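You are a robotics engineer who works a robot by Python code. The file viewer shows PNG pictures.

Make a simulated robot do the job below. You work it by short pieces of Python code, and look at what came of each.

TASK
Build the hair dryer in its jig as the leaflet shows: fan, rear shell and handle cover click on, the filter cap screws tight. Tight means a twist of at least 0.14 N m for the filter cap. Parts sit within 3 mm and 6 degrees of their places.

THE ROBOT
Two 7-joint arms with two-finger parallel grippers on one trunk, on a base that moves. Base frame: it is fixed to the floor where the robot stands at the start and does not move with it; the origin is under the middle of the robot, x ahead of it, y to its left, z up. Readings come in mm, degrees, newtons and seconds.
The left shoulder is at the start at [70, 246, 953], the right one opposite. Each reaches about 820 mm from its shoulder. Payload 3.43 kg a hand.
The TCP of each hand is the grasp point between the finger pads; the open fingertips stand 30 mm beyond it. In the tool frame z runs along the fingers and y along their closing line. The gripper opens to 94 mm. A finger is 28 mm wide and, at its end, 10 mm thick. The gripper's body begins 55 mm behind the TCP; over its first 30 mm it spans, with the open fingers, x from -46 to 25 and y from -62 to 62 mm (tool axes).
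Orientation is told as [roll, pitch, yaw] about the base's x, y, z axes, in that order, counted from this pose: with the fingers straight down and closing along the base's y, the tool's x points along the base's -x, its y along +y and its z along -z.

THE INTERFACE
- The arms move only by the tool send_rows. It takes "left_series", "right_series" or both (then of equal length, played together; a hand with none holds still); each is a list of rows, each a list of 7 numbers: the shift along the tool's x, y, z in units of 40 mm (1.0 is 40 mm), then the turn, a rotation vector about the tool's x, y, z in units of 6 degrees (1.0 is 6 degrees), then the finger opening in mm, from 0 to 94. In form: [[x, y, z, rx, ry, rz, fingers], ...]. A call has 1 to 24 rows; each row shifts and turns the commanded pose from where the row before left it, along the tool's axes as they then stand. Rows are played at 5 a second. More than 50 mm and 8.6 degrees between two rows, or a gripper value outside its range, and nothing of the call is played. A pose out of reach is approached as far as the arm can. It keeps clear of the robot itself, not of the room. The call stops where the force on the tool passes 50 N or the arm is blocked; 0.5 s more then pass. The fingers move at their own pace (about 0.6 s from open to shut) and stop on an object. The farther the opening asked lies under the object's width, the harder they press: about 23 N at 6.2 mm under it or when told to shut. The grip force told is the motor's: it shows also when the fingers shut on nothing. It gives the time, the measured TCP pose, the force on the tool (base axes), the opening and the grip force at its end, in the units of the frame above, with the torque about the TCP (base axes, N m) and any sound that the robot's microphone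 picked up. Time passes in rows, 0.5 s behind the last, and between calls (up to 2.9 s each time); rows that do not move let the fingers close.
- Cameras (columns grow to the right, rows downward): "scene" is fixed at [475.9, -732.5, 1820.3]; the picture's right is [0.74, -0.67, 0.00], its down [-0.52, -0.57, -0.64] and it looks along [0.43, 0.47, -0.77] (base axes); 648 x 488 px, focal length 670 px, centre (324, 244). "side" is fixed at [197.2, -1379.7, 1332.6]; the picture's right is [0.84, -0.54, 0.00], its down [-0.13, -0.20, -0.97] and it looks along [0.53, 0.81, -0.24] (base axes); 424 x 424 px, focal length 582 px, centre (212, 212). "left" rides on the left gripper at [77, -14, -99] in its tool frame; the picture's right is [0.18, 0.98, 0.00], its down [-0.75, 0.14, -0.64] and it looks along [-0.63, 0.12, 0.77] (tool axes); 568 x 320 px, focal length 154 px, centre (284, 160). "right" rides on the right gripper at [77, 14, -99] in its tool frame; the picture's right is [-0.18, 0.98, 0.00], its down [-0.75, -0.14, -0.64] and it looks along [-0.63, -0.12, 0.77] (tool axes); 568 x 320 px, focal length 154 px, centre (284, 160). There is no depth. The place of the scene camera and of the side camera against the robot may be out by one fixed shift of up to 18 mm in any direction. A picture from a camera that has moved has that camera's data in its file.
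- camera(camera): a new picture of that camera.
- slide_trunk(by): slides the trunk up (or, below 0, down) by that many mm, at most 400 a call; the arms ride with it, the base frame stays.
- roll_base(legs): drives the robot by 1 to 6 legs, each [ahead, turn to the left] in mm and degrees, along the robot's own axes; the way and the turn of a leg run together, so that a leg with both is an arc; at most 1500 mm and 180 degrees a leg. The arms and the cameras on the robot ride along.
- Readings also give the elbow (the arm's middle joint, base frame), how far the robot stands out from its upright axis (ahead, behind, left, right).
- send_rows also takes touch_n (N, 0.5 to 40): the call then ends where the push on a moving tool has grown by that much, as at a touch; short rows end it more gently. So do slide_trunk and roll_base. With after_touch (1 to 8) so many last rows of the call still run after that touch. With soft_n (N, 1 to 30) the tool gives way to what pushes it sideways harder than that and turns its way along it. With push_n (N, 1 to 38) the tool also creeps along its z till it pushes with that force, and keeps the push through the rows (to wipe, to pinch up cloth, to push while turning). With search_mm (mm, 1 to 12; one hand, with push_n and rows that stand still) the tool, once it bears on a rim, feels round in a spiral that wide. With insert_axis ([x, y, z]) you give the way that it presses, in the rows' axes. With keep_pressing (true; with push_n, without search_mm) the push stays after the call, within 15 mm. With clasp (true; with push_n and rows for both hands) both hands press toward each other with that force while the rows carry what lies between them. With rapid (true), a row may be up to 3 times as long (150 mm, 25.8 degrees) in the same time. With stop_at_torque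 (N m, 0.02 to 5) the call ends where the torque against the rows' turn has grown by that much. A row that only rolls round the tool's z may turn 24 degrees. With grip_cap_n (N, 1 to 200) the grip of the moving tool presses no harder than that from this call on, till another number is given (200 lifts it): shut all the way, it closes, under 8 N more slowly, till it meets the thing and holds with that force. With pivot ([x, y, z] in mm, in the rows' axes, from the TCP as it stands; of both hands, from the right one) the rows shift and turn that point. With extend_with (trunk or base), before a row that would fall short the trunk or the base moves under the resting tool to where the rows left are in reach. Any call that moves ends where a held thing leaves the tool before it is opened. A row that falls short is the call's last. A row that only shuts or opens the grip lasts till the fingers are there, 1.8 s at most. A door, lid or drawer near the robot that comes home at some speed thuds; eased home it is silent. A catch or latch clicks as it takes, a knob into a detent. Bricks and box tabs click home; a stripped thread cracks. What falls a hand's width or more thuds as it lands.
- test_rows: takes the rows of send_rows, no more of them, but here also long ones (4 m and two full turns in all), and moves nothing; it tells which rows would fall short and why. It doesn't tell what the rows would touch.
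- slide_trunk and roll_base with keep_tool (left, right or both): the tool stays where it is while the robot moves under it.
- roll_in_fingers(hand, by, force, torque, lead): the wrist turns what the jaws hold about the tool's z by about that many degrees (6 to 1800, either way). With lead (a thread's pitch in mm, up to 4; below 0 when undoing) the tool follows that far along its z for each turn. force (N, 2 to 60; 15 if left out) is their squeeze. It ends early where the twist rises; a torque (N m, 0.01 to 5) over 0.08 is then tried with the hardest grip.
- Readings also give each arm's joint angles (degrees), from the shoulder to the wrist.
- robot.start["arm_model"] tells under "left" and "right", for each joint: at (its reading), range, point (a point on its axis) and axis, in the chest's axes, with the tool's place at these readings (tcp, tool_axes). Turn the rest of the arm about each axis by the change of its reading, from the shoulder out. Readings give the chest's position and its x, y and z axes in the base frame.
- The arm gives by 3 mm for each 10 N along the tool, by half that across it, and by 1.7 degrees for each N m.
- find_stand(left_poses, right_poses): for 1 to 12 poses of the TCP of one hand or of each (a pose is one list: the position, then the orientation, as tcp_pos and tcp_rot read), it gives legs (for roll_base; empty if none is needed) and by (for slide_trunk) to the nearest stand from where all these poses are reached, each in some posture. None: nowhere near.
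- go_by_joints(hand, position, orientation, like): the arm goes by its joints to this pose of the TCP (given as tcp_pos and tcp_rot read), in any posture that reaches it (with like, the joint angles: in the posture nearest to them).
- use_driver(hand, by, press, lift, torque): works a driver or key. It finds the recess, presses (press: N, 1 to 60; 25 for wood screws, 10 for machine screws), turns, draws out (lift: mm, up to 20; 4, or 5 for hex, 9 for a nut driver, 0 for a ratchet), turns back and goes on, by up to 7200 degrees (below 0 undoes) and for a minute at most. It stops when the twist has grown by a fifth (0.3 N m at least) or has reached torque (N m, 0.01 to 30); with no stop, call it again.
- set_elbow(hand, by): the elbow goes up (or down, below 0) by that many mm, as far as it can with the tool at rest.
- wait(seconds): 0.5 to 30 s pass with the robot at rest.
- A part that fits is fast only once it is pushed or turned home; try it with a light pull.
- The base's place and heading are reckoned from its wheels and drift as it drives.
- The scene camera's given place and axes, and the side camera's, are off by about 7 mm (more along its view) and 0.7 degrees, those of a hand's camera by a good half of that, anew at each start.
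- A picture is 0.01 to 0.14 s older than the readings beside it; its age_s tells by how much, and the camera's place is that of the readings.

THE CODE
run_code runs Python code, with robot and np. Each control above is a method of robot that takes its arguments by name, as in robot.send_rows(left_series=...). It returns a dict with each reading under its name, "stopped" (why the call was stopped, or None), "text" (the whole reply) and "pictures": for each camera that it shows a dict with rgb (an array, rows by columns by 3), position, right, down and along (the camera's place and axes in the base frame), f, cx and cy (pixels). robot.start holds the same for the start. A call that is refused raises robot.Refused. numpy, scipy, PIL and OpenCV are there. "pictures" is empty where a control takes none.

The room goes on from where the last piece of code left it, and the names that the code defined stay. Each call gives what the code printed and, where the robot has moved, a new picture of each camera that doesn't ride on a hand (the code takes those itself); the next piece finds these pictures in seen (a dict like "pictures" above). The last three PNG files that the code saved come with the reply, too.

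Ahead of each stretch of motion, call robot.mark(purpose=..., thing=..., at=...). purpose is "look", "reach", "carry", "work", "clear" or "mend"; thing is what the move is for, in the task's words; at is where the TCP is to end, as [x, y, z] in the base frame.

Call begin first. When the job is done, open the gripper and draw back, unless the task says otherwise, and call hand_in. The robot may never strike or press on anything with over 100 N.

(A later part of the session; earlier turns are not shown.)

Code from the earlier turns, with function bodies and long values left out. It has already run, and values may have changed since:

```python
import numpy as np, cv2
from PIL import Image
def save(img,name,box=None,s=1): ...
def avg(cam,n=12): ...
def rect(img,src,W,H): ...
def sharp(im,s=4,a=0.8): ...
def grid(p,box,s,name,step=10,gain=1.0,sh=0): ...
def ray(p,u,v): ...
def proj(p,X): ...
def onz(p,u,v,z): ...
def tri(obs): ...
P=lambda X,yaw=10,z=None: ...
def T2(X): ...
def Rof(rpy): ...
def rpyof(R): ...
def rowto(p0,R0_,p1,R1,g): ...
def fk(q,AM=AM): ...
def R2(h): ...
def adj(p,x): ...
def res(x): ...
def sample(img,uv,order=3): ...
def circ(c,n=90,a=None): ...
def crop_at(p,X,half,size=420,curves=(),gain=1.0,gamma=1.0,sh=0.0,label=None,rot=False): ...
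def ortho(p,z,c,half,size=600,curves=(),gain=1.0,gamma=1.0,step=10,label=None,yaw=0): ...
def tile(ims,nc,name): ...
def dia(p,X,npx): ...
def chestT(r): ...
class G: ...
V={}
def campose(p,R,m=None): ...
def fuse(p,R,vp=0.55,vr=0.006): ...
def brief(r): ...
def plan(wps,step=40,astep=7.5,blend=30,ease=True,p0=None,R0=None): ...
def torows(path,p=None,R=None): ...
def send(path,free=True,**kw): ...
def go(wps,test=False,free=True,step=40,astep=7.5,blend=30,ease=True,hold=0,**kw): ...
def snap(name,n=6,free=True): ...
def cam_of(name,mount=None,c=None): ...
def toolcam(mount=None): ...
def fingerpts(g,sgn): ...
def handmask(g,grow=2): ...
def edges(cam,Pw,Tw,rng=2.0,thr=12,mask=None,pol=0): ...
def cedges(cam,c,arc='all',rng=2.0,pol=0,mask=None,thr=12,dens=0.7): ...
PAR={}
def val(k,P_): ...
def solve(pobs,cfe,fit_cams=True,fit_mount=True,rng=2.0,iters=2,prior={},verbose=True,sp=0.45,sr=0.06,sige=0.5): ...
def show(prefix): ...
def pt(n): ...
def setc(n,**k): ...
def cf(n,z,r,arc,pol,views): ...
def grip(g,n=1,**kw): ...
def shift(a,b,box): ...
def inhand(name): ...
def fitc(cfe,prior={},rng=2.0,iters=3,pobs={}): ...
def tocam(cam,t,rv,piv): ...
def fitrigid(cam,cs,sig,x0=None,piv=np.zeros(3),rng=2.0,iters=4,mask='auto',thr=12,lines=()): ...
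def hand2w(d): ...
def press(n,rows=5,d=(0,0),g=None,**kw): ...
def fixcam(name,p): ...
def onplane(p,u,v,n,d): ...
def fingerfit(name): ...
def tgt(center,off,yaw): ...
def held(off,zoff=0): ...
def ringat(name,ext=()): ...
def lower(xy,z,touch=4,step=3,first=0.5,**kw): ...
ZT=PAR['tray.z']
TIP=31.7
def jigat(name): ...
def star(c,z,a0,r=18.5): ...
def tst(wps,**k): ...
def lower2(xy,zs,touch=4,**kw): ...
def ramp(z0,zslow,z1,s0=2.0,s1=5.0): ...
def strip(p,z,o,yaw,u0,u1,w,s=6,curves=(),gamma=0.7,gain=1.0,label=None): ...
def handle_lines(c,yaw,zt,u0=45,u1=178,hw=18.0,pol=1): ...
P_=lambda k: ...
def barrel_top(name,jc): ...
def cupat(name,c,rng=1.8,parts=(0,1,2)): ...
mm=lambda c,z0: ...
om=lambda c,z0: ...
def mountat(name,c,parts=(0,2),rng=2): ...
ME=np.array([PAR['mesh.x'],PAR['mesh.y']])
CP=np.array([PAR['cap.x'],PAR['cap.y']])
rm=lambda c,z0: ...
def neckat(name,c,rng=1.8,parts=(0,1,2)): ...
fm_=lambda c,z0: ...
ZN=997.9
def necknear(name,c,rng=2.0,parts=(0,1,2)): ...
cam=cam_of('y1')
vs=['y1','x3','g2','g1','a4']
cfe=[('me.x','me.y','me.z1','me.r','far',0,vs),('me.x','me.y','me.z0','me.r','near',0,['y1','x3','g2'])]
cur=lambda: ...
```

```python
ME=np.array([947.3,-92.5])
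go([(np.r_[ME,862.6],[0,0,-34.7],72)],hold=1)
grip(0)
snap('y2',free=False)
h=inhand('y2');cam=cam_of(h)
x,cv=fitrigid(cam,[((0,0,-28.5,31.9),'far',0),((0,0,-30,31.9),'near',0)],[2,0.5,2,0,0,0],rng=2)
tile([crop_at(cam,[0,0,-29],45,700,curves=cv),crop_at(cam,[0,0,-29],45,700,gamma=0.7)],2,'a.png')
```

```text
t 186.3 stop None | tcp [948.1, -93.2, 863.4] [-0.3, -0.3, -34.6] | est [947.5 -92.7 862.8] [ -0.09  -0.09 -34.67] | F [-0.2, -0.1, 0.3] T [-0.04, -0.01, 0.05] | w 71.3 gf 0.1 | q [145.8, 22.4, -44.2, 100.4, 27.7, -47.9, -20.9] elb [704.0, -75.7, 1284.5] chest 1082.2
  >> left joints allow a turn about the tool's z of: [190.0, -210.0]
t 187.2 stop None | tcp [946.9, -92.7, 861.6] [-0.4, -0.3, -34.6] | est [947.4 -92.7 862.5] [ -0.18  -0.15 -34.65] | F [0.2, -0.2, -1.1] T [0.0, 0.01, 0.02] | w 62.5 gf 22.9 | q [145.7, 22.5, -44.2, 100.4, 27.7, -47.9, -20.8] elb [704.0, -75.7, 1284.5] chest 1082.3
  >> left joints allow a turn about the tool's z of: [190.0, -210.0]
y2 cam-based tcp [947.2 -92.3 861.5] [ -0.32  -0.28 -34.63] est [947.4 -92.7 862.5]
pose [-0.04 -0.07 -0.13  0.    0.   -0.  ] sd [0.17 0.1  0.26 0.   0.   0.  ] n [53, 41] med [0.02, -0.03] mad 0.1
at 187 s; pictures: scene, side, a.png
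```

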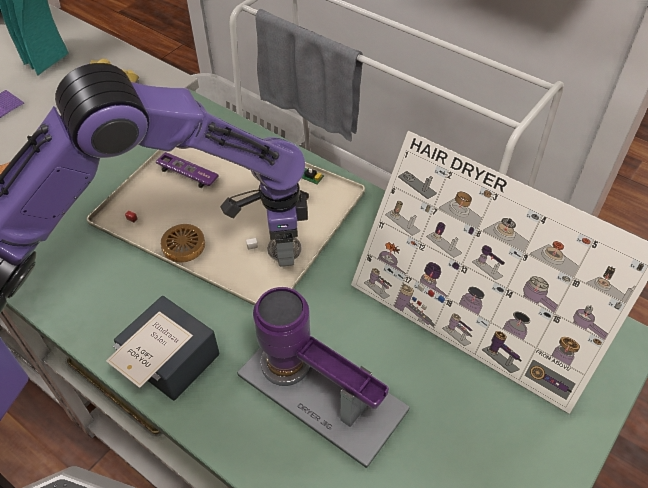

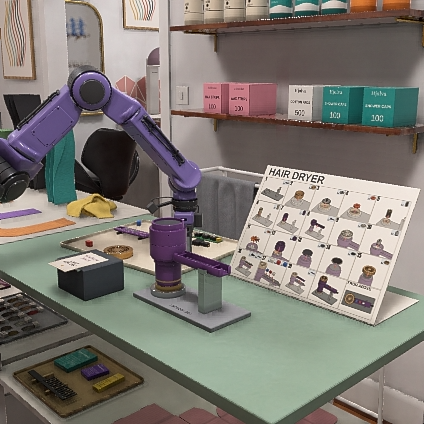

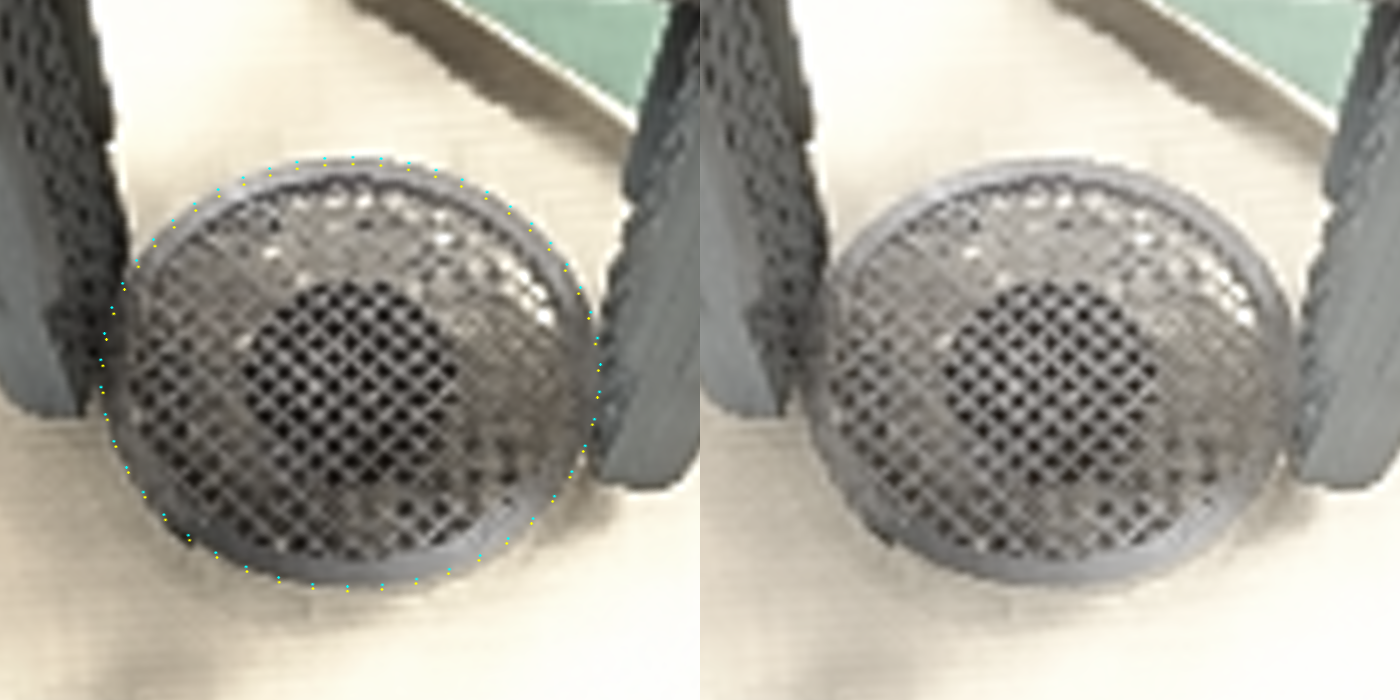

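```python
robot.mark(purpose='carry',thing='mesh',at=[794.8,-283.4,1029.5])
r=go([([947.3,-92.5,935],None,None),([900,-160,1045],None,None),([794.8,-283.4,1058],[0,0,-34.7],None),([794.8,-283.4,1034],None,None)],test=True,hold=2,blend=35)
snap('z1')
h=inhand('z1');cam=cam_of(h)
x,cv=fitrigid(cam,[((0,0,-28.5,31.9),'far',0)],[2,0.5,0.3,0,0,0],rng=1.5)
cn,cv2_=necknear('z1',np.array([794.6,-283.3]))
tile([crop_at(cam_of('z1'),[794.6,-283.3,997],50,700,curves=cv2_,gamma=0.7),crop_at(cam,[0,0,-29],50,700,gamma=0.7,curves=cv)],2,'a.png')
print(cn,held(x[:2]))
```

```text
t 190.2 stop None | tcp [794.1, -282.9, 1034.8] [0.0, 0.0, -34.7] | est [ 794.5 -283.2 1034.3] [  0.    0.  -34.7] | F [-0.1, -0.2, -0.9] T [-0.04, 0.0, 0.01] | w 62.5 gf 22.6 | q [160.7, -14.0, -27.6, 105.4, 44.6, -76.4, 14.1] elb [520.6, -127.4, 1343.3] chest 1082.7
  >> left joints allow a turn about the tool's z of: [210.0, -30.0]
z1 cam-based tcp [ 794.5 -283.1 1035.8] [ -0.04  -0.06 -34.58] est [ 794.5 -283.2 1034.7]
pose [-0.17 -0.09  0.06 -0.   -0.    0.  ] sd [0.28 0.15 0.28 0.   0.   0.  ] n [51] med [0.0] mad 0.07
pose [-0.45  0.51 -0.24  0.    0.    0.  ] sd [0.09 0.1  0.29 0.   0.   0.  ] n [42, 32, 42] med [-0.11, -0.06, 0.19] mad 0.17
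[ 794.15 -282.79] [ 794.34 -283.16 1034.7 ]
at 190 s; pictures: scene, side, a.png
```

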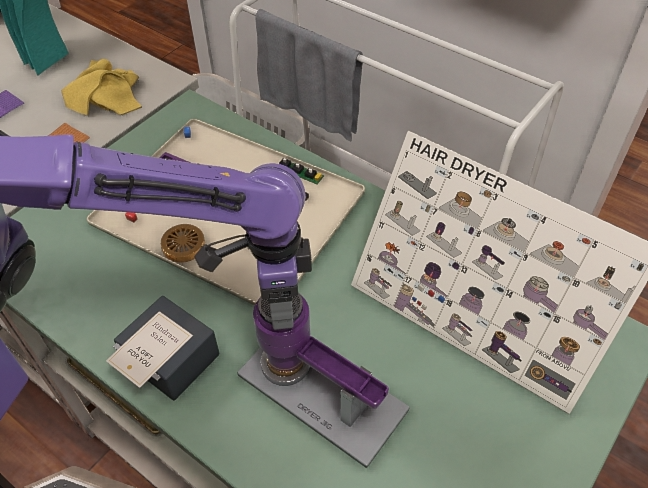

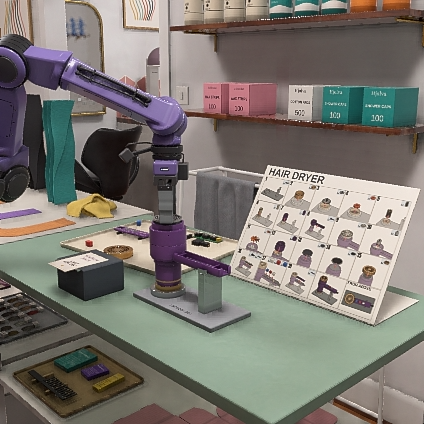

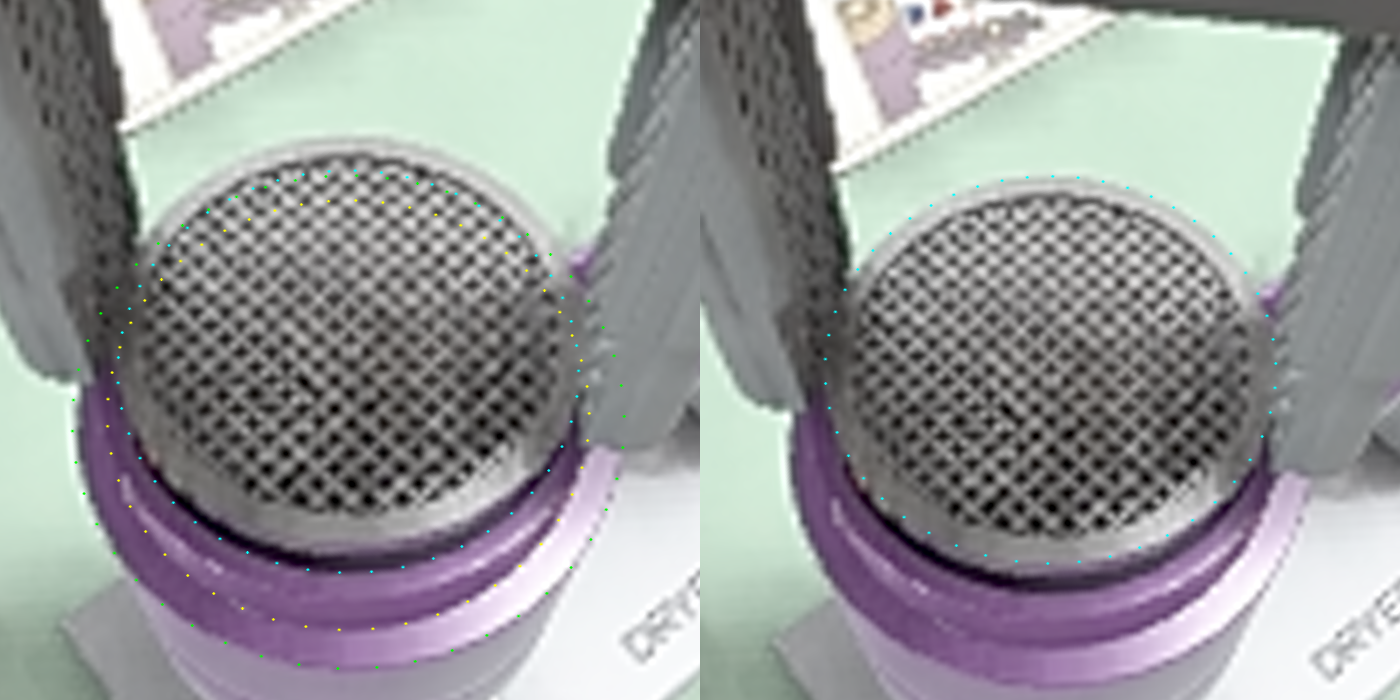

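```python
xy=G.p[:2]+np.array([-0.1,0.25])
lower2(xy,[1033.5,1032,1031,1030.2],touch=2.5,free=False)
snap('z2',free=False)
h=inhand('z2');cam=cam_of(h)
x,cv=fitrigid(cam,[((0,0,-28.5,31.9),'far',0)],[2,0.5,0.3,0,0,0],rng=1.5)
cn,cv2_=necknear('z2',np.array([794.3,-283.0]))
tile([crop_at(cam_of('z2'),[794.6,-283.3,997],50,700,curves=cv2_,gamma=0.7),crop_at(cam,[0,0,-29],50,700,gamma=0.7)],2,'a.png')
print(cn,held(x[:2]))
```

```text
t 191.3 stop None | tcp [794.8, -284.5, 1029.3] [0.0, 0.0, -34.7] | est [ 794.4 -282.9 1030.2] [ -0.01  -0.01 -34.68] | F [-0.1, -1.2, -0.4] T [0.01, 0.0, -0.04] | w 62.5 gf 23.6 | q [160.3, -13.9, -27.4, 105.9, 44.5, -75.5, 13.6] elb [522.0, -129.5, 1340.1] chest 1082.7
  >> left joints allow a turn about the tool's z of: [270.0, -30.0]
z2 cam-based tcp [ 794.8 -283.1 1030.1] [ -0.02   0.05 -34.61] est [ 794.4 -282.9 1030.2]
pose [ 0.69 -0.02  0.16 -0.    0.    0.  ] sd [0.29 0.19 0.29 0.   0.   0.  ] n [50] med [-0.1] mad 0.31
pose [-0.19  0.27 -0.23  0.    0.    0.  ] sd [0.09 0.11 0.28 0.   0.   0.  ] n [36, 31, 40] med [-0.16, -0.02, 0.17] mad 0.18
[ 794.11 -282.73] [ 795.   -283.34 1030.2 ]
at 191 s; pictures: scene, side, a.png
```

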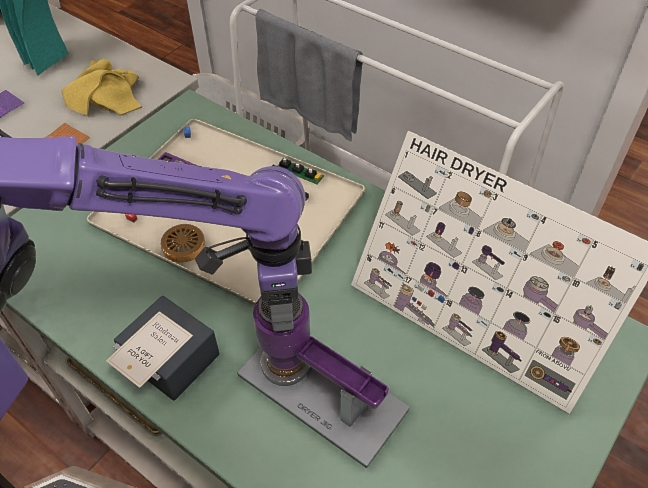

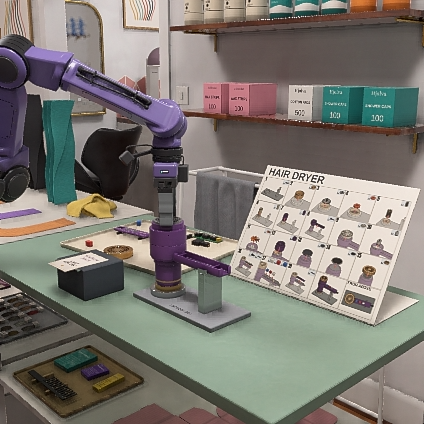

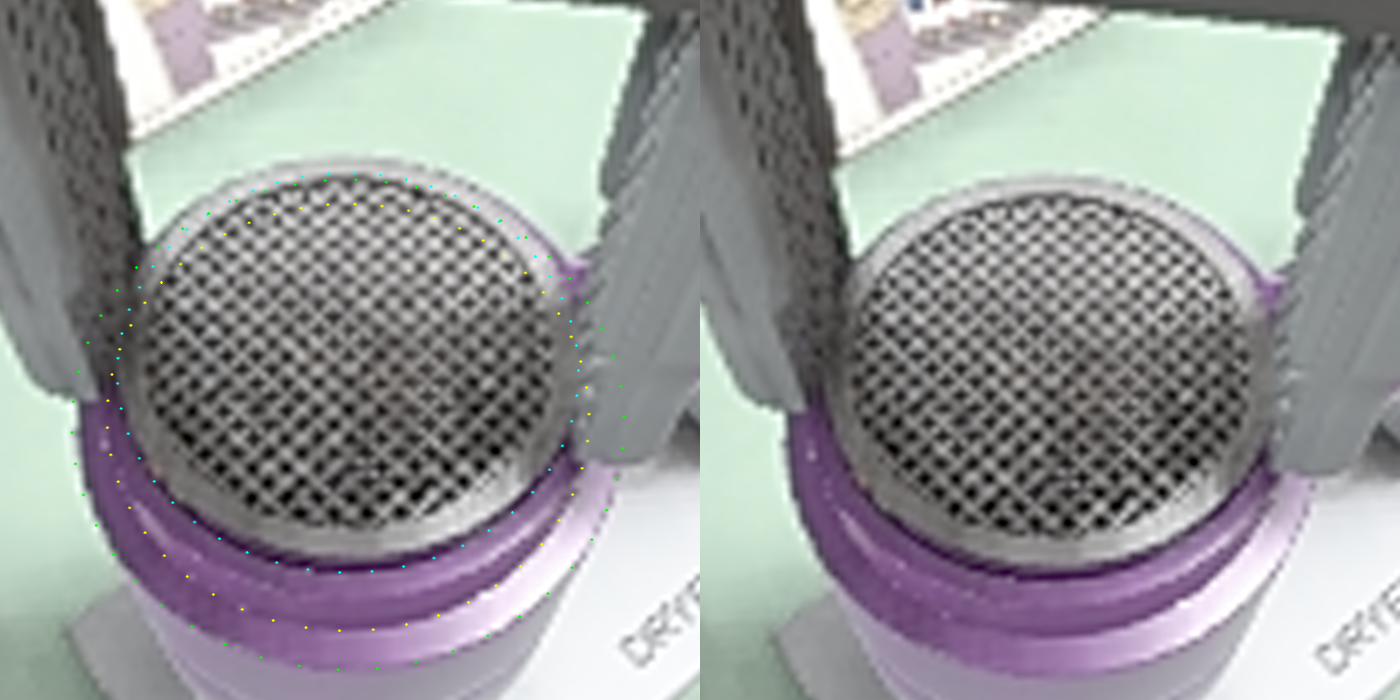

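```python
xy=G.p[:2]+np.array([-0.2,0.14])
lower2(xy,[1029.6,1029.2],touch=2.5,free=False)
robot.mark(purpose='clear',thing='mesh',at=[float(v) for v in G.p])
send([(G.p.copy(),G.R.copy(),72)]*2,free=False)
snap('z3',free=False)
tile([crop_at(cam_of('z3'),[794.6,-283.3,997],50,700,gamma=0.7),crop_at(fixcam('D',avg('side',8)),[794.4,-283.2,995],60,700,gamma=0.7)],2,'a.png')
```

```text
t 192.5 stop stopped in row 2 (left hand): the force on the tool changed by as much as was asked; the commanded pose now lies on the row's line, as far along as the tool got | tcp [794.7, -284.5, 1029.0] [0.0, 0.0, -34.7] | est [ 794.7 -284.5 1029. ] [  0.    0.  -34.7] | F [-0.2, 0.2, 0.4] T [-0.05, 0.0, 0.01] | w 62.5 gf 23.1 | q [160.4, -13.9, -27.4, 105.9, 44.5, -75.4, 13.6] elb [522.0, -129.5, 1340.1] chest 1082.7
  >> left joints allow a turn about the tool's z of: [270.0, -30.0]
  >> stopped in row 2 (left hand): the force on the tool changed by as much as was asked; the commanded pose now lies on the row's line, as far along as the tool got
t 193.0 stop None | tcp [794.7, -284.6, 1028.8] [0.0, 0.0, -34.7] | est [ 794.7 -284.5 1029. ] [  0.    0.  -34.7] | F [-0.8, -1.3, 0.5] T [0.0, -0.01, -0.03] | w 71.7 gf 0.0 | q [160.3, -13.9, -27.4, 106.0, 44.5, -75.4, 13.6] elb [523.2, -130.0, 1340.2] chest 1082.7
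  >> left joints allow a turn about the tool's z of: [270.0, -30.0]
z3 cam-based tcp [ 794.8 -283.1 1029.6] [ -0.07   0.05 -34.6 ] est [ 794.7 -284.5 1029. ]
at 193 s; pictures: scene, side, a.png
```

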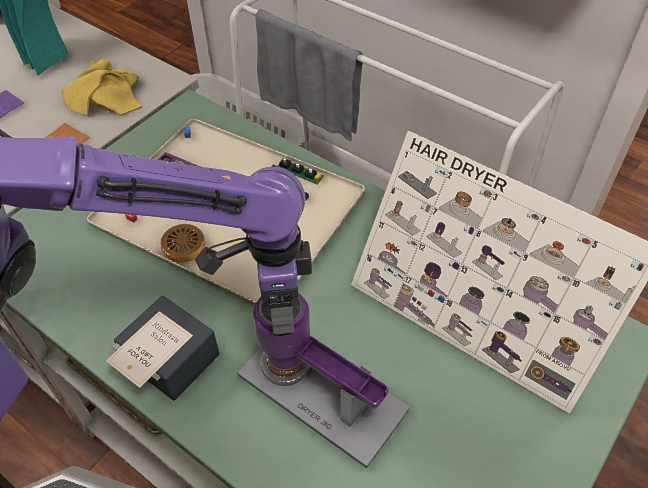

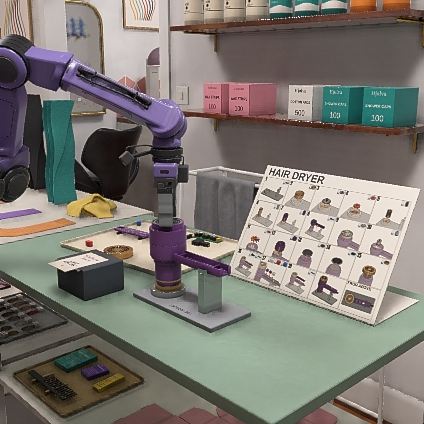

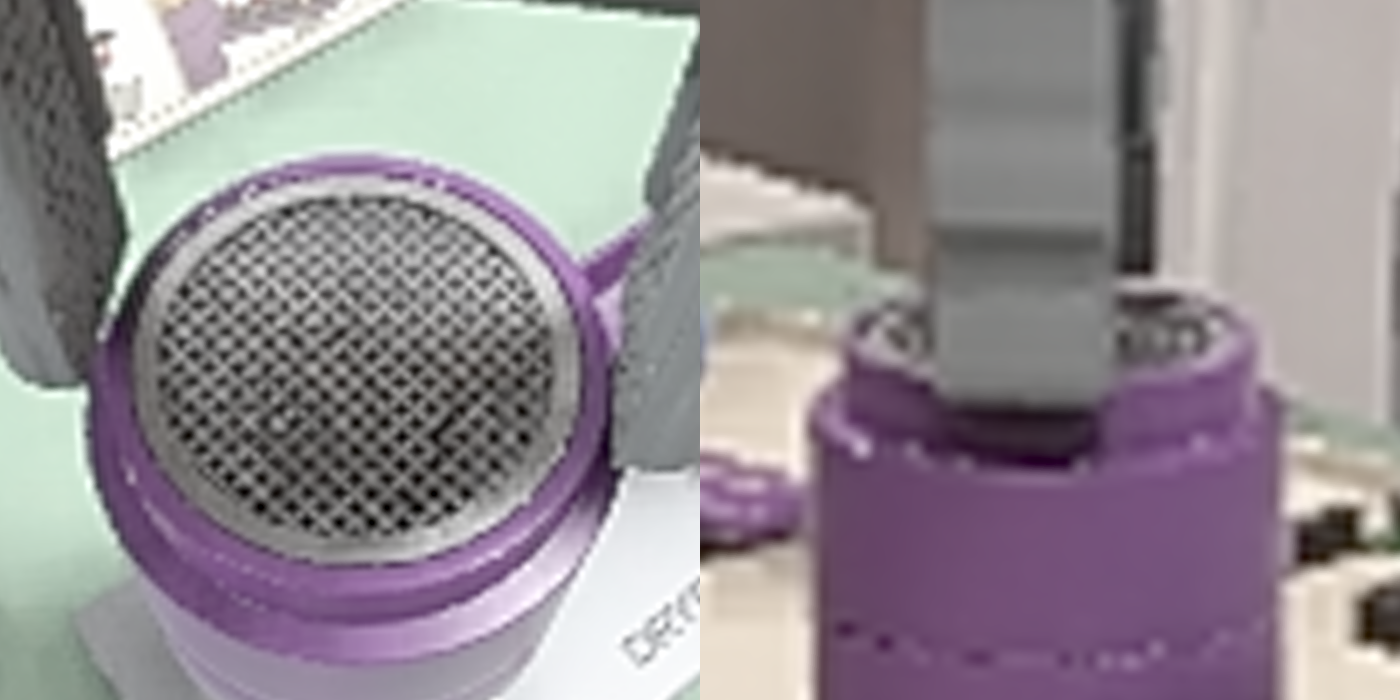

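```python
G.p=np.array([794.4,-283.0,1029.3]);V['z3']['tcp']=(G.p.copy(),G.R.copy())
cam=cam_of('z3')
cn,cv=neckat('z3',np.array([794.2,-282.9]),parts=(1,2,3));print(cn)
x,cv2_=fitrigid(cam,[((*cn,995,31.9),'far',0),((*cn,995,28.3),'all',0)],[0.5,0.5,3,3,3,0],piv=np.r_[cn,995],rng=1.5)
tile([crop_at(cam,[794.4,-283.2,995],45,700,gamma=0.7,curves=cv2_)],1,'a.png')
print(robot.test_rows(left_series=[[0,0,0,0,0,2.5,72]]*22)['text'])
print(robot.test_rows(left_series=[[0,0,0,0,0,-1.5,72]]*14)['text'])
for j in robot.start['arm_model']['left']['joints'] if 'joints' in robot.start['arm_model']['left'] else robot.start['arm_model']['left'].items(): print(j)
```

```text
pose [ 0.1  -0.27 -0.92  0.    0.   -0.  ] sd [0.1  0.1  0.21 0.   0.   0.  ] n [48, 54, 40] med [0.34, 0.08, -0.37] mad 0.24
[ 794.3  -283.17]
pose [-0.18  0.35  1.94  0.52 -0.03  0.  ] sd [0.15 0.11 0.29 0.41 0.39 0.  ] n [82, 114] med [0.07, -0.1] mad 0.14
left hand would fall short: row 16, 21, 22 (row 16: joint 1, 7 at its end (1 is at the shoulder); short by 2.0 mm and 16.0 degrees; another posture of the arm reaches the last pose; with extend_with the robot looks for a place from which the rows are in reach)
every row is in reach
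('at', [143.35, -0.11, 16.08, 28.09, 56.71, -156.31, 75.65])
('range', [[-66.0, 170.0], [-23.0, 147.0], [-147.0, 147.0], [2.0, 144.0], [-164.0, 164.0], [-164.0, 164.0], [-172.0, 172.0]])
('point', [[69.9, 177.1, 0.1], [69.9, 246.3, 0.1], [121.7, 246.1, 69.8], [265.6, 237.5, 215.4], [348.9, 230.6, 288.4], [551.2, 200.6, 387.9], [551.3, 200.6, 332.9]])
('axis', [[0.0, -1.0, 0.0], [-0.8023, 0.0, 0.5969], [-0.5969, 0.0018, -0.8023], [0.2233, 0.9609, -0.1639], [-0.8894, 0.132, -0.4376], [-0.8397, -0.2143, 0.499], [-0.0013, -0.0003, 1.0]])
('slides', [False, False, False, False, False, False, False])
('tcp', [551.5, 200.7, 197.9])
('tool_axes', [[-1.0, 0.0005, -0.0013], [0.0005, 1.0, 0.0003], [0.0013, 0.0003, -1.0]])
at 193 s; pictures: scene, side, a.png
```

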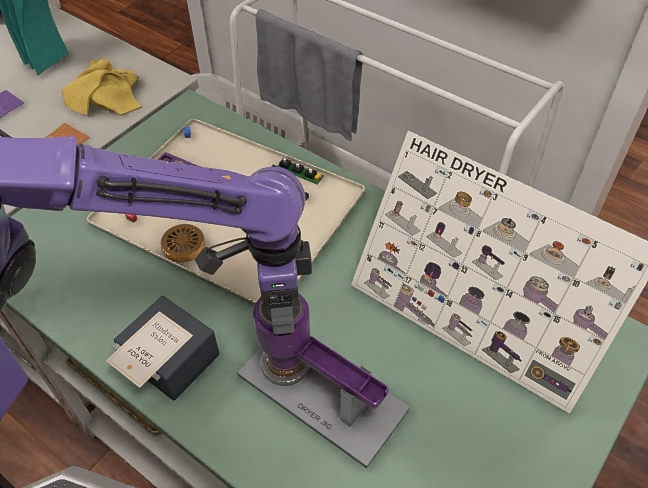

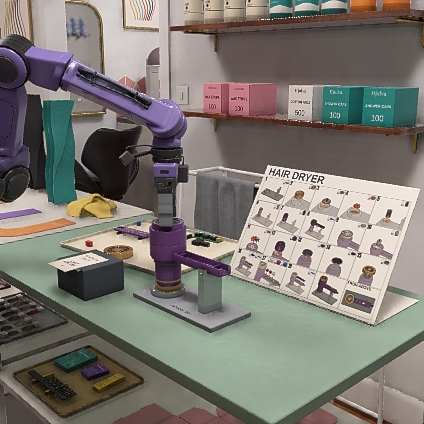

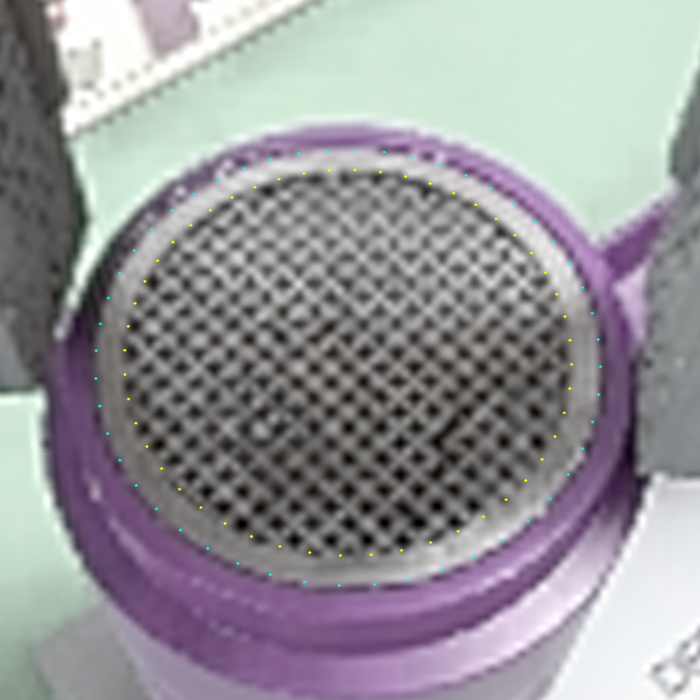

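```python
print(CP)
robot.mark(purpose='reach',thing='filter cap',at=[813.7,47.4,859.3])
wps=[([795,-282,1052],[0,0,-33],80),([850,-130,1035],[0,0,-2],92),([813.7,47.4,950],[0,0,32],92),([813.7,47.4,892],[0,0,35],92)]
print(len(plan(wps,blend=35)))
r=go(wps,test=True,hold=2,blend=35)
if r:
    snap('A1')
    cam=cam_of('A1')
    x,cv=fitrigid(cam,[((*CP,840.3,40.3),'far',0),((*CP,ZT,40.3),'near',0)],[2,2,0.7,0,0,0],rng=2)
    tile([crop_at(cam,[*CP,835],60,700,curves=cv),ortho(cam,840,CP,70,700)],2,'a.png')
```

```text
[813.8   47.37]
14
t 196.3 stop None | tcp [813.9, 46.2, 892.7] [0.1, -0.1, 34.7] | est [813.8  46.7 892.4] [ 0.05 -0.05 34.84] | F [0.0, 0.3, -0.1] T [0.0, 0.01, -0.01] | w 91.7 gf 0.1 | q [151.4, 6.0, -70.8, 133.2, 53.7, -45.4, 3.4] elb [630.9, -93.9, 1328.9] chest 1082.3
  >> left joints allow a turn about the tool's z of: [200.0, -180.0]
A1 cam-based tcp [814.   46.9 892.4] [ 0.1  -0.03 34.75] est [813.9  46.8 892.4]
pose [ 0.08  0.18  0.28  0.   -0.    0.  ] sd [0.1  0.1  0.21 0.   0.   0.  ] n [87, 42] med [-0.02, -0.03] mad 0.12
at 196 s; pictures: scene, side, a.png
```

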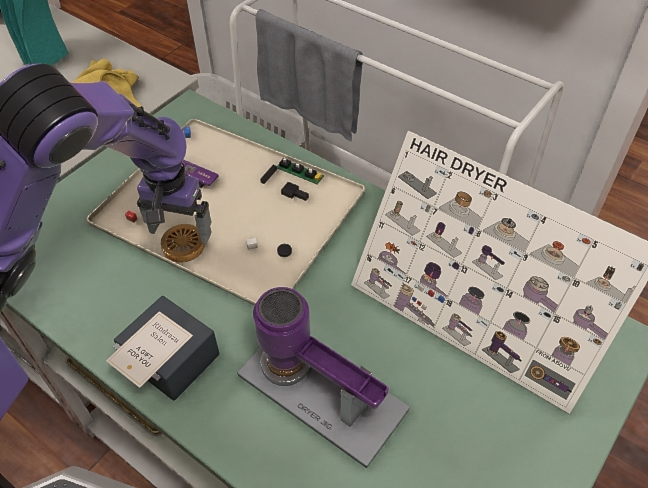

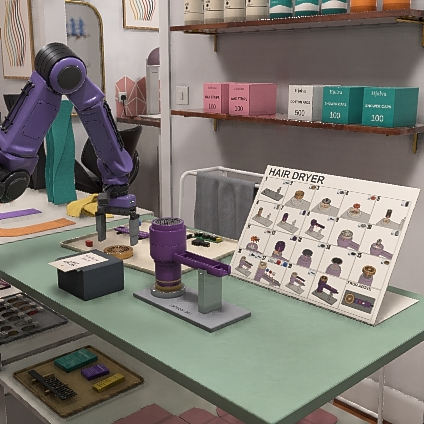

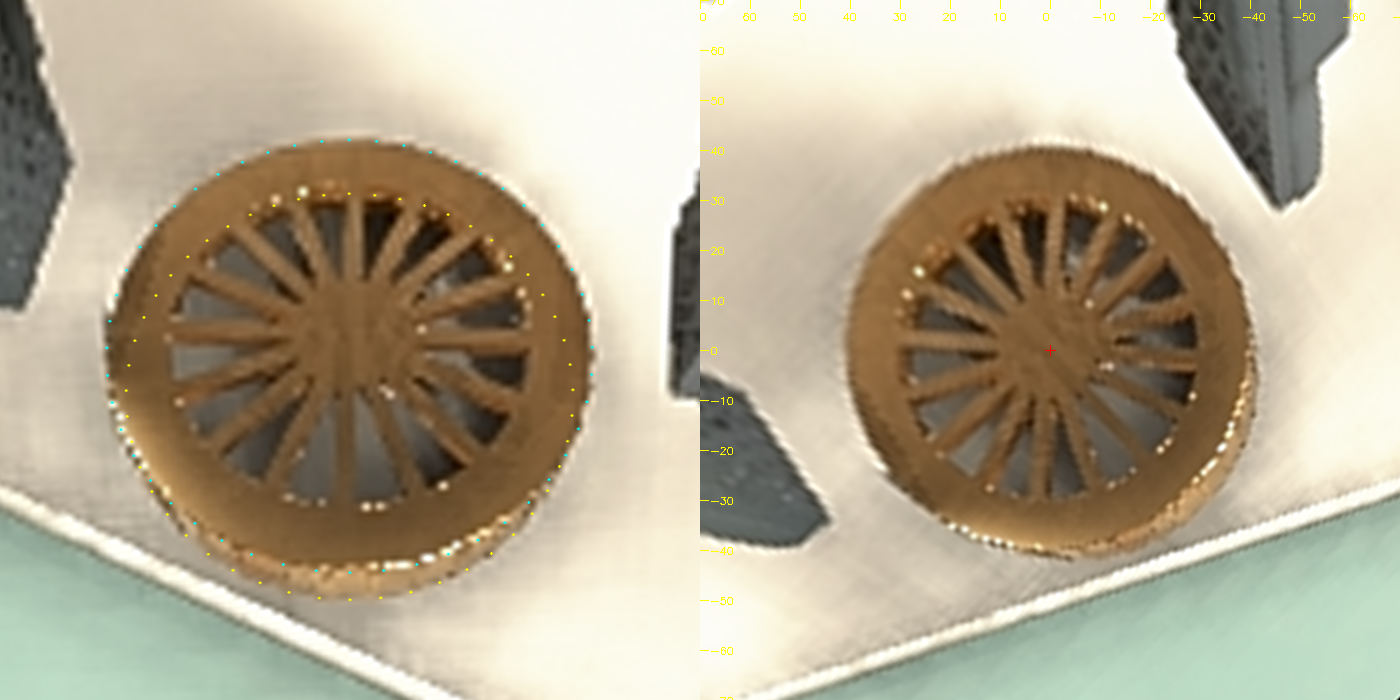

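```python
CP=CP+x[:2]
go([(np.r_[CP,859.3],[0,0,35],90)],hold=1)
grip(0)
snap('A2',free=False)
h=inhand('A2');cam=cam_of(h)
x,cv=fitrigid(cam,[((0,0,-19,40.3),'far',0),((0,0,-36,40.3),'near',0)],[2,0.5,0.7,0,0,0],rng=2)
tile([crop_at(cam,[0,0,-25],55,700,curves=cv),crop_at(cam,[0,0,-25],55,700,gamma=0.7)],2,'a.png')
offC=x[:2].copy()
```

```text
t 197.4 stop None | tcp [814.1, 46.8, 858.3] [0.1, -0.1, 35.2] | est [813.9  47.3 859. ] [ 0.03 -0.03 35.06] | F [0.2, 0.1, 0.2] T [0.02, 0.02, 0.0] | w 91.7 gf 0.1 | q [150.6, 12.1, -67.6, 132.8, 54.9, -38.0, -0.8] elb [658.5, -83.6, 1318.7] chest 1082.3
  >> left joints allow a turn about the tool's z of: [200.0, -180.0]
t 198.4 stop None | tcp [814.3, 46.8, 857.9] [0.1, -0.1, 35.2] | est [814.   47.2 858.8] [ 0.05 -0.05 35.1 ] | F [-0.8, 0.1, -0.2] T [0.02, 0.02, 0.01] | w 80.0 gf 22.9 | q [150.5, 12.3, -67.6, 132.6, 54.9, -37.9, -0.8] elb [658.5, -83.6, 1318.7] chest 1082.3
  >> left joints allow a turn about the tool's z of: [200.0, -180.0]
A2 cam-based tcp [815.3  47.  858.2] [ 0.1  -0.07 35.31] est [814.   47.2 858.8]
pose [ 0.04 -0.17  1.25  0.   -0.   -0.  ] sd [0.11 0.1  0.17 0.   0.   0.  ] n [55, 42] med [-0.03, -0.05] mad 0.1
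at 198 s; pictures: scene, side, a.png
```

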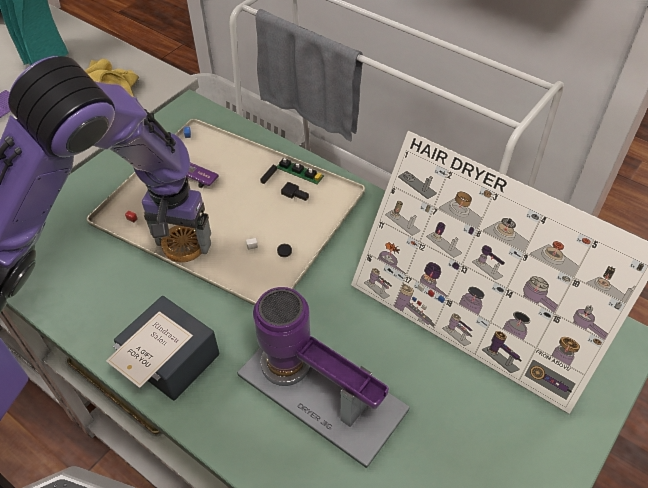

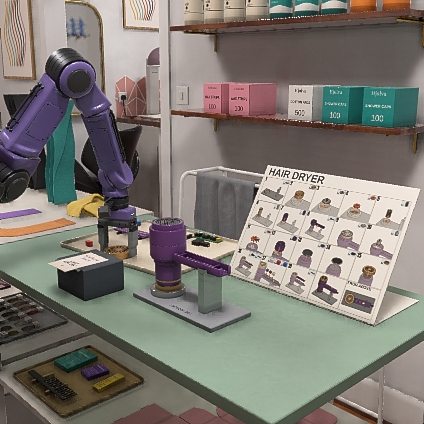

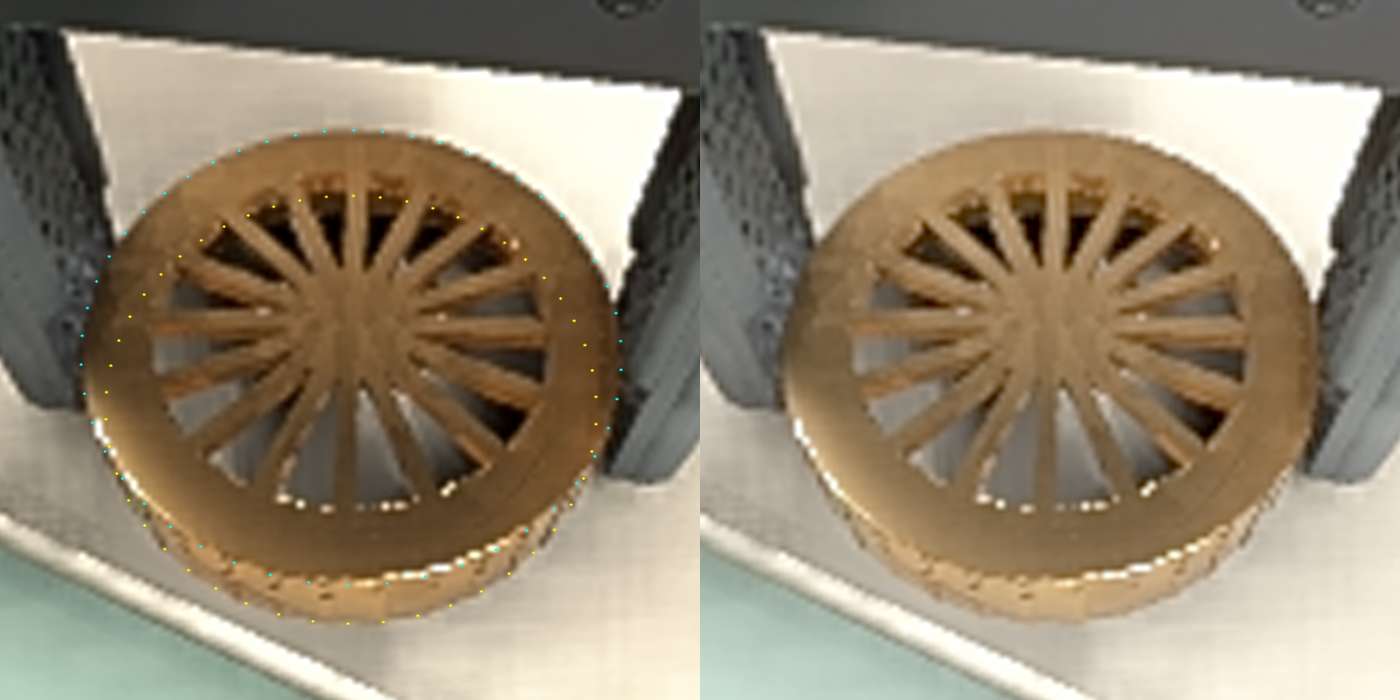

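```python
NK=np.array([794.3,-283.0])
for y0 in (70,90,105,120):
    wps=[([814,47,935],[0,0,35],None),([850,-150,1045],[0,0,35+(y0-35)*0.65],None),([*NK,1062],[0,0,y0],None),([*NK,1039],None,None)]
    path=plan(wps,blend=35)
    print(y0,len(path),tst(wps,blend=35))
    sub=[path[i] for i in np.linspace(0,len(path)-1,10).round().astype(int)]
    rows=torows(sub)+[[0,0,0.35,0,0,0,0]]+[[0,0,0,0,0,4.0,0]]*13
    print('   ',robot.test_rows(left_series=rows)['text'])
```

```text
70 14 every row is in reach
    every row is in reach
90 14 every row is in reach
    every row is in reach
105 15 every row is in reach
    every row is in reach
120 16 every row is in reach
    every row is in reach
at 198 s; pictures: scene, side
```

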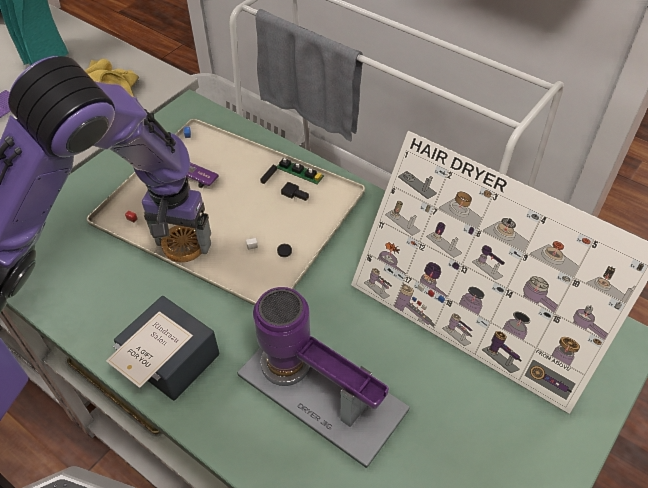

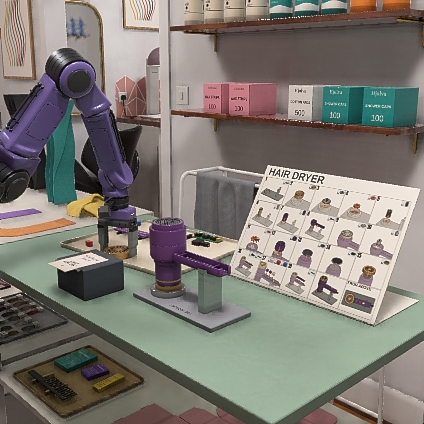

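```python
y0=110
robot.mark(purpose='carry',thing='filter cap',at=[794.3,-283.0,1026])
wps=[([814,47,935],[0,0,37],None),([850,-150,1045],[0,0,85],None),([*NK,1064],[0,0,y0],None),([*NK,1039.5],None,None)]
r=go(wps,test=True,hold=2,blend=35)
if r:
    snap('B1')
    h=inhand('B1');cam=cam_of(h)
    x,cv=fitrigid(cam,[((0,0,-17.75,40.3),'far',0),((0,0,-34.75,40.3),'near',0)],[2,0.5,0.7,0,0,0],rng=1.5)
    c=NK
    cvs=[circ((*c,985.3,41.56),60),circ((*c,ZN,35.9),60)]
    tile([crop_at(cam_of('B1'),[*NK,1000],60,700,curves=cvs,gamma=0.7),crop_at(cam_of('B1'),[*NK,1000],60,700,gamma=0.7)],2,'a.png')
    S=fixcam('S',avg('scene',8));D=fixcam('D',avg('side',8))
    cvs.append(circ((*held(x[:2])[:2],G.p[2]-34.75,40.3),60))
    tile([crop_at(S,[*NK,1000],60,700,curves=cvs,gamma=0.7),crop_at(D,[*NK,1000],60,700,gamma=0.7,curves=cvs)],2,'b.png')
```

```text
t 202.0 stop None | tcp [794.2, -281.3, 1038.8] [0.1, 0.1, 109.9] | est [ 794.3 -282.2 1039.2] [  0.03   0.03 109.97] | F [0.0, -0.7, -1.6] T [0.0, -0.01, -0.02] | w 80.0 gf 22.8 | q [159.0, -18.1, -31.4, 105.5, 50.9, -79.5, 155.6] elb [506.2, -145.9, 1335.4] chest 1082.1
  >> left joints allow a turn about the tool's z of: [350.0, 0.0]
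B1 cam-based tcp [ 793.6 -280.5 1040.8] [  0.15   0.28 109.96] est [ 794.  -281.7 1039.7]
pose [-0.27 -0.24  0.53 -0.   -0.    0.  ] sd [0.14 0.11 0.2  0.   0.   0.  ] n [53, 30] med [-0.05, 0.0] mad 0.2
at 202 s; pictures: scene, side, a.png, b.png
```

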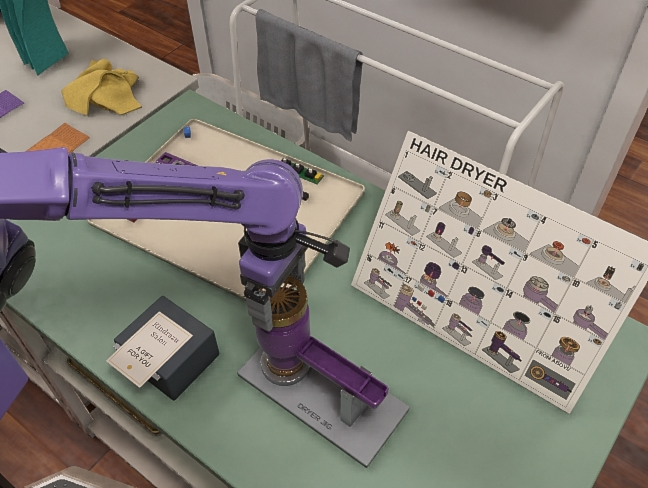

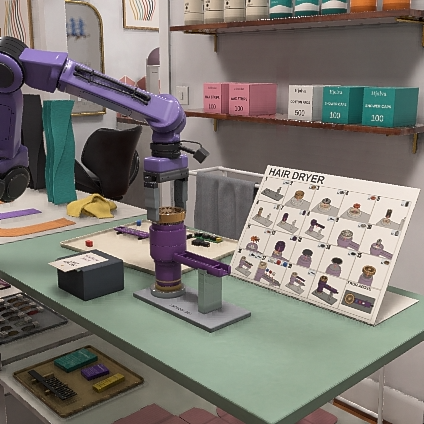

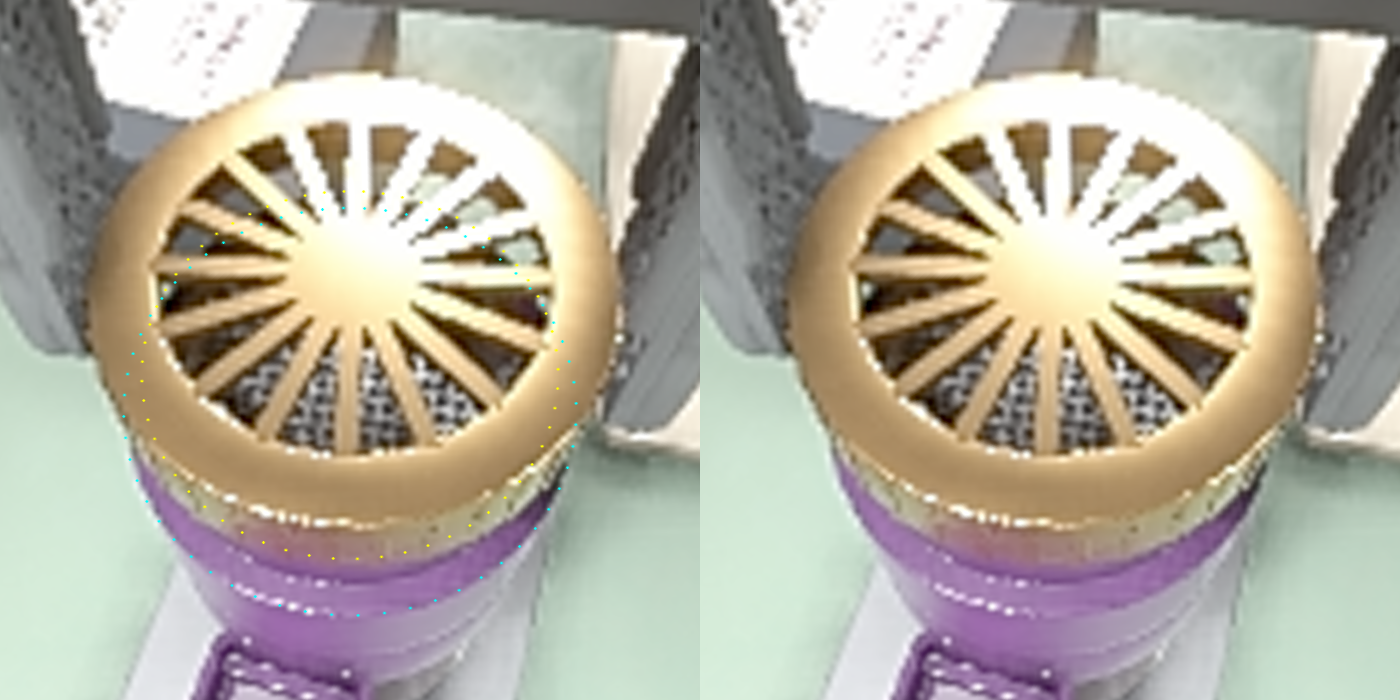

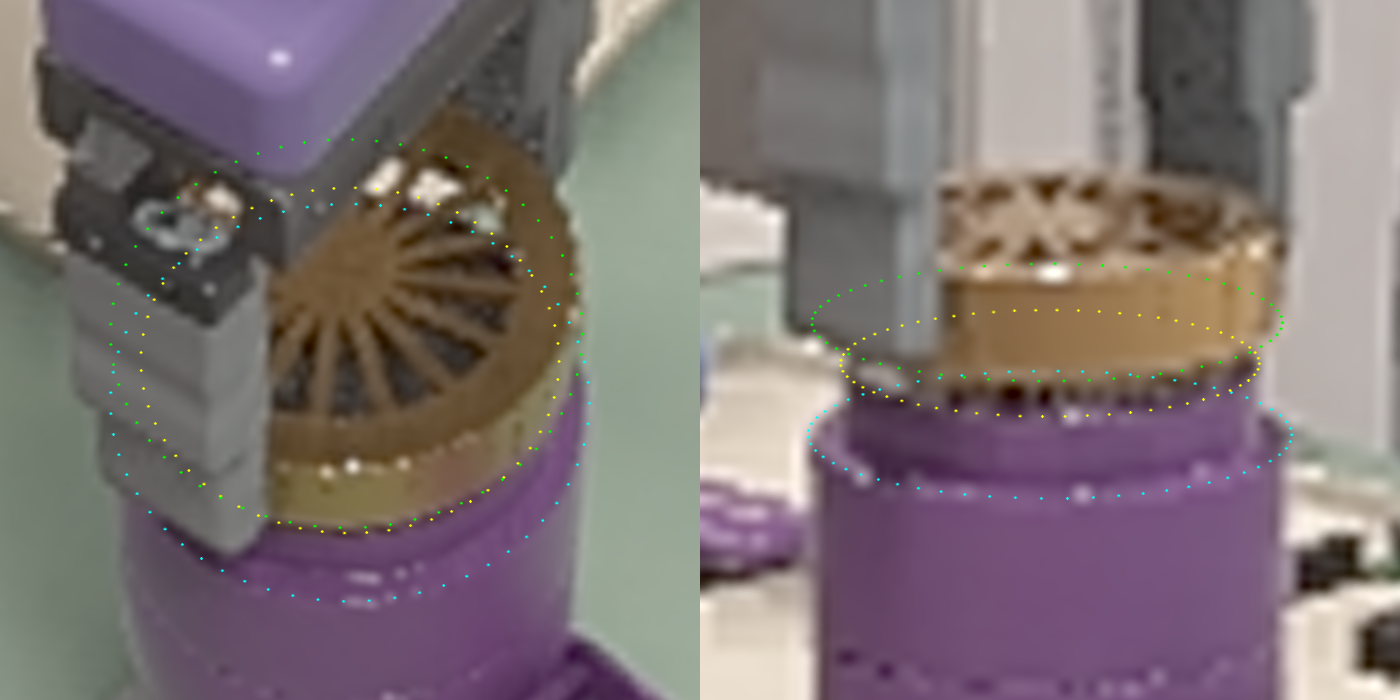

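```python
cn,cv=necknear('B1',NK,parts=(1,2));print(cn,held(offC))
cam=cam_of('B1')
x2,cv2_=fitrigid(cam,[((*NK,985.3,PAR['nk.rs']),'near',0)],[2,2,0.3,0,0,0],rng=1.5);print(NK+x2[:2])
tile([crop_at(cam,[*NK,990],55,800,curves=cv,gamma=1.0),strip(cam,934,NK,-78.7,20,200,35,s=4.445)[:, :800].repeat(1,0) if False else crop_at(cam,[*NK,990],55,800,gamma=1.3)],2,'a.png')
Image.fromarray(strip(cam,934,NK,-78.7,20,200,35,s=8)).save('b.png')
Image.fromarray(np.asarray(V['B1']['rgb']).astype(np.uint8)).resize((1136,640),Image.BICUBIC).save('c.png')
```

```text
pose [ 0.28 -0.01 -0.02  0.    0.    0.  ] sd [0.12 0.11 0.29 0.   0.   0.  ] n [39, 37] med [0.08, -0.08] mad 0.18
[ 794.58 -283.01] [ 794.19 -281.6  1039.68]
pose [ 0.25 -0.13 -0.04  0.    0.   -0.  ] sd [0.15 0.13 0.3  0.   0.   0.  ] n [37] med [0.04] mad 0.15
[ 794.55 -283.13]
at 202 s; pictures: a.png, b.png, c.png
```

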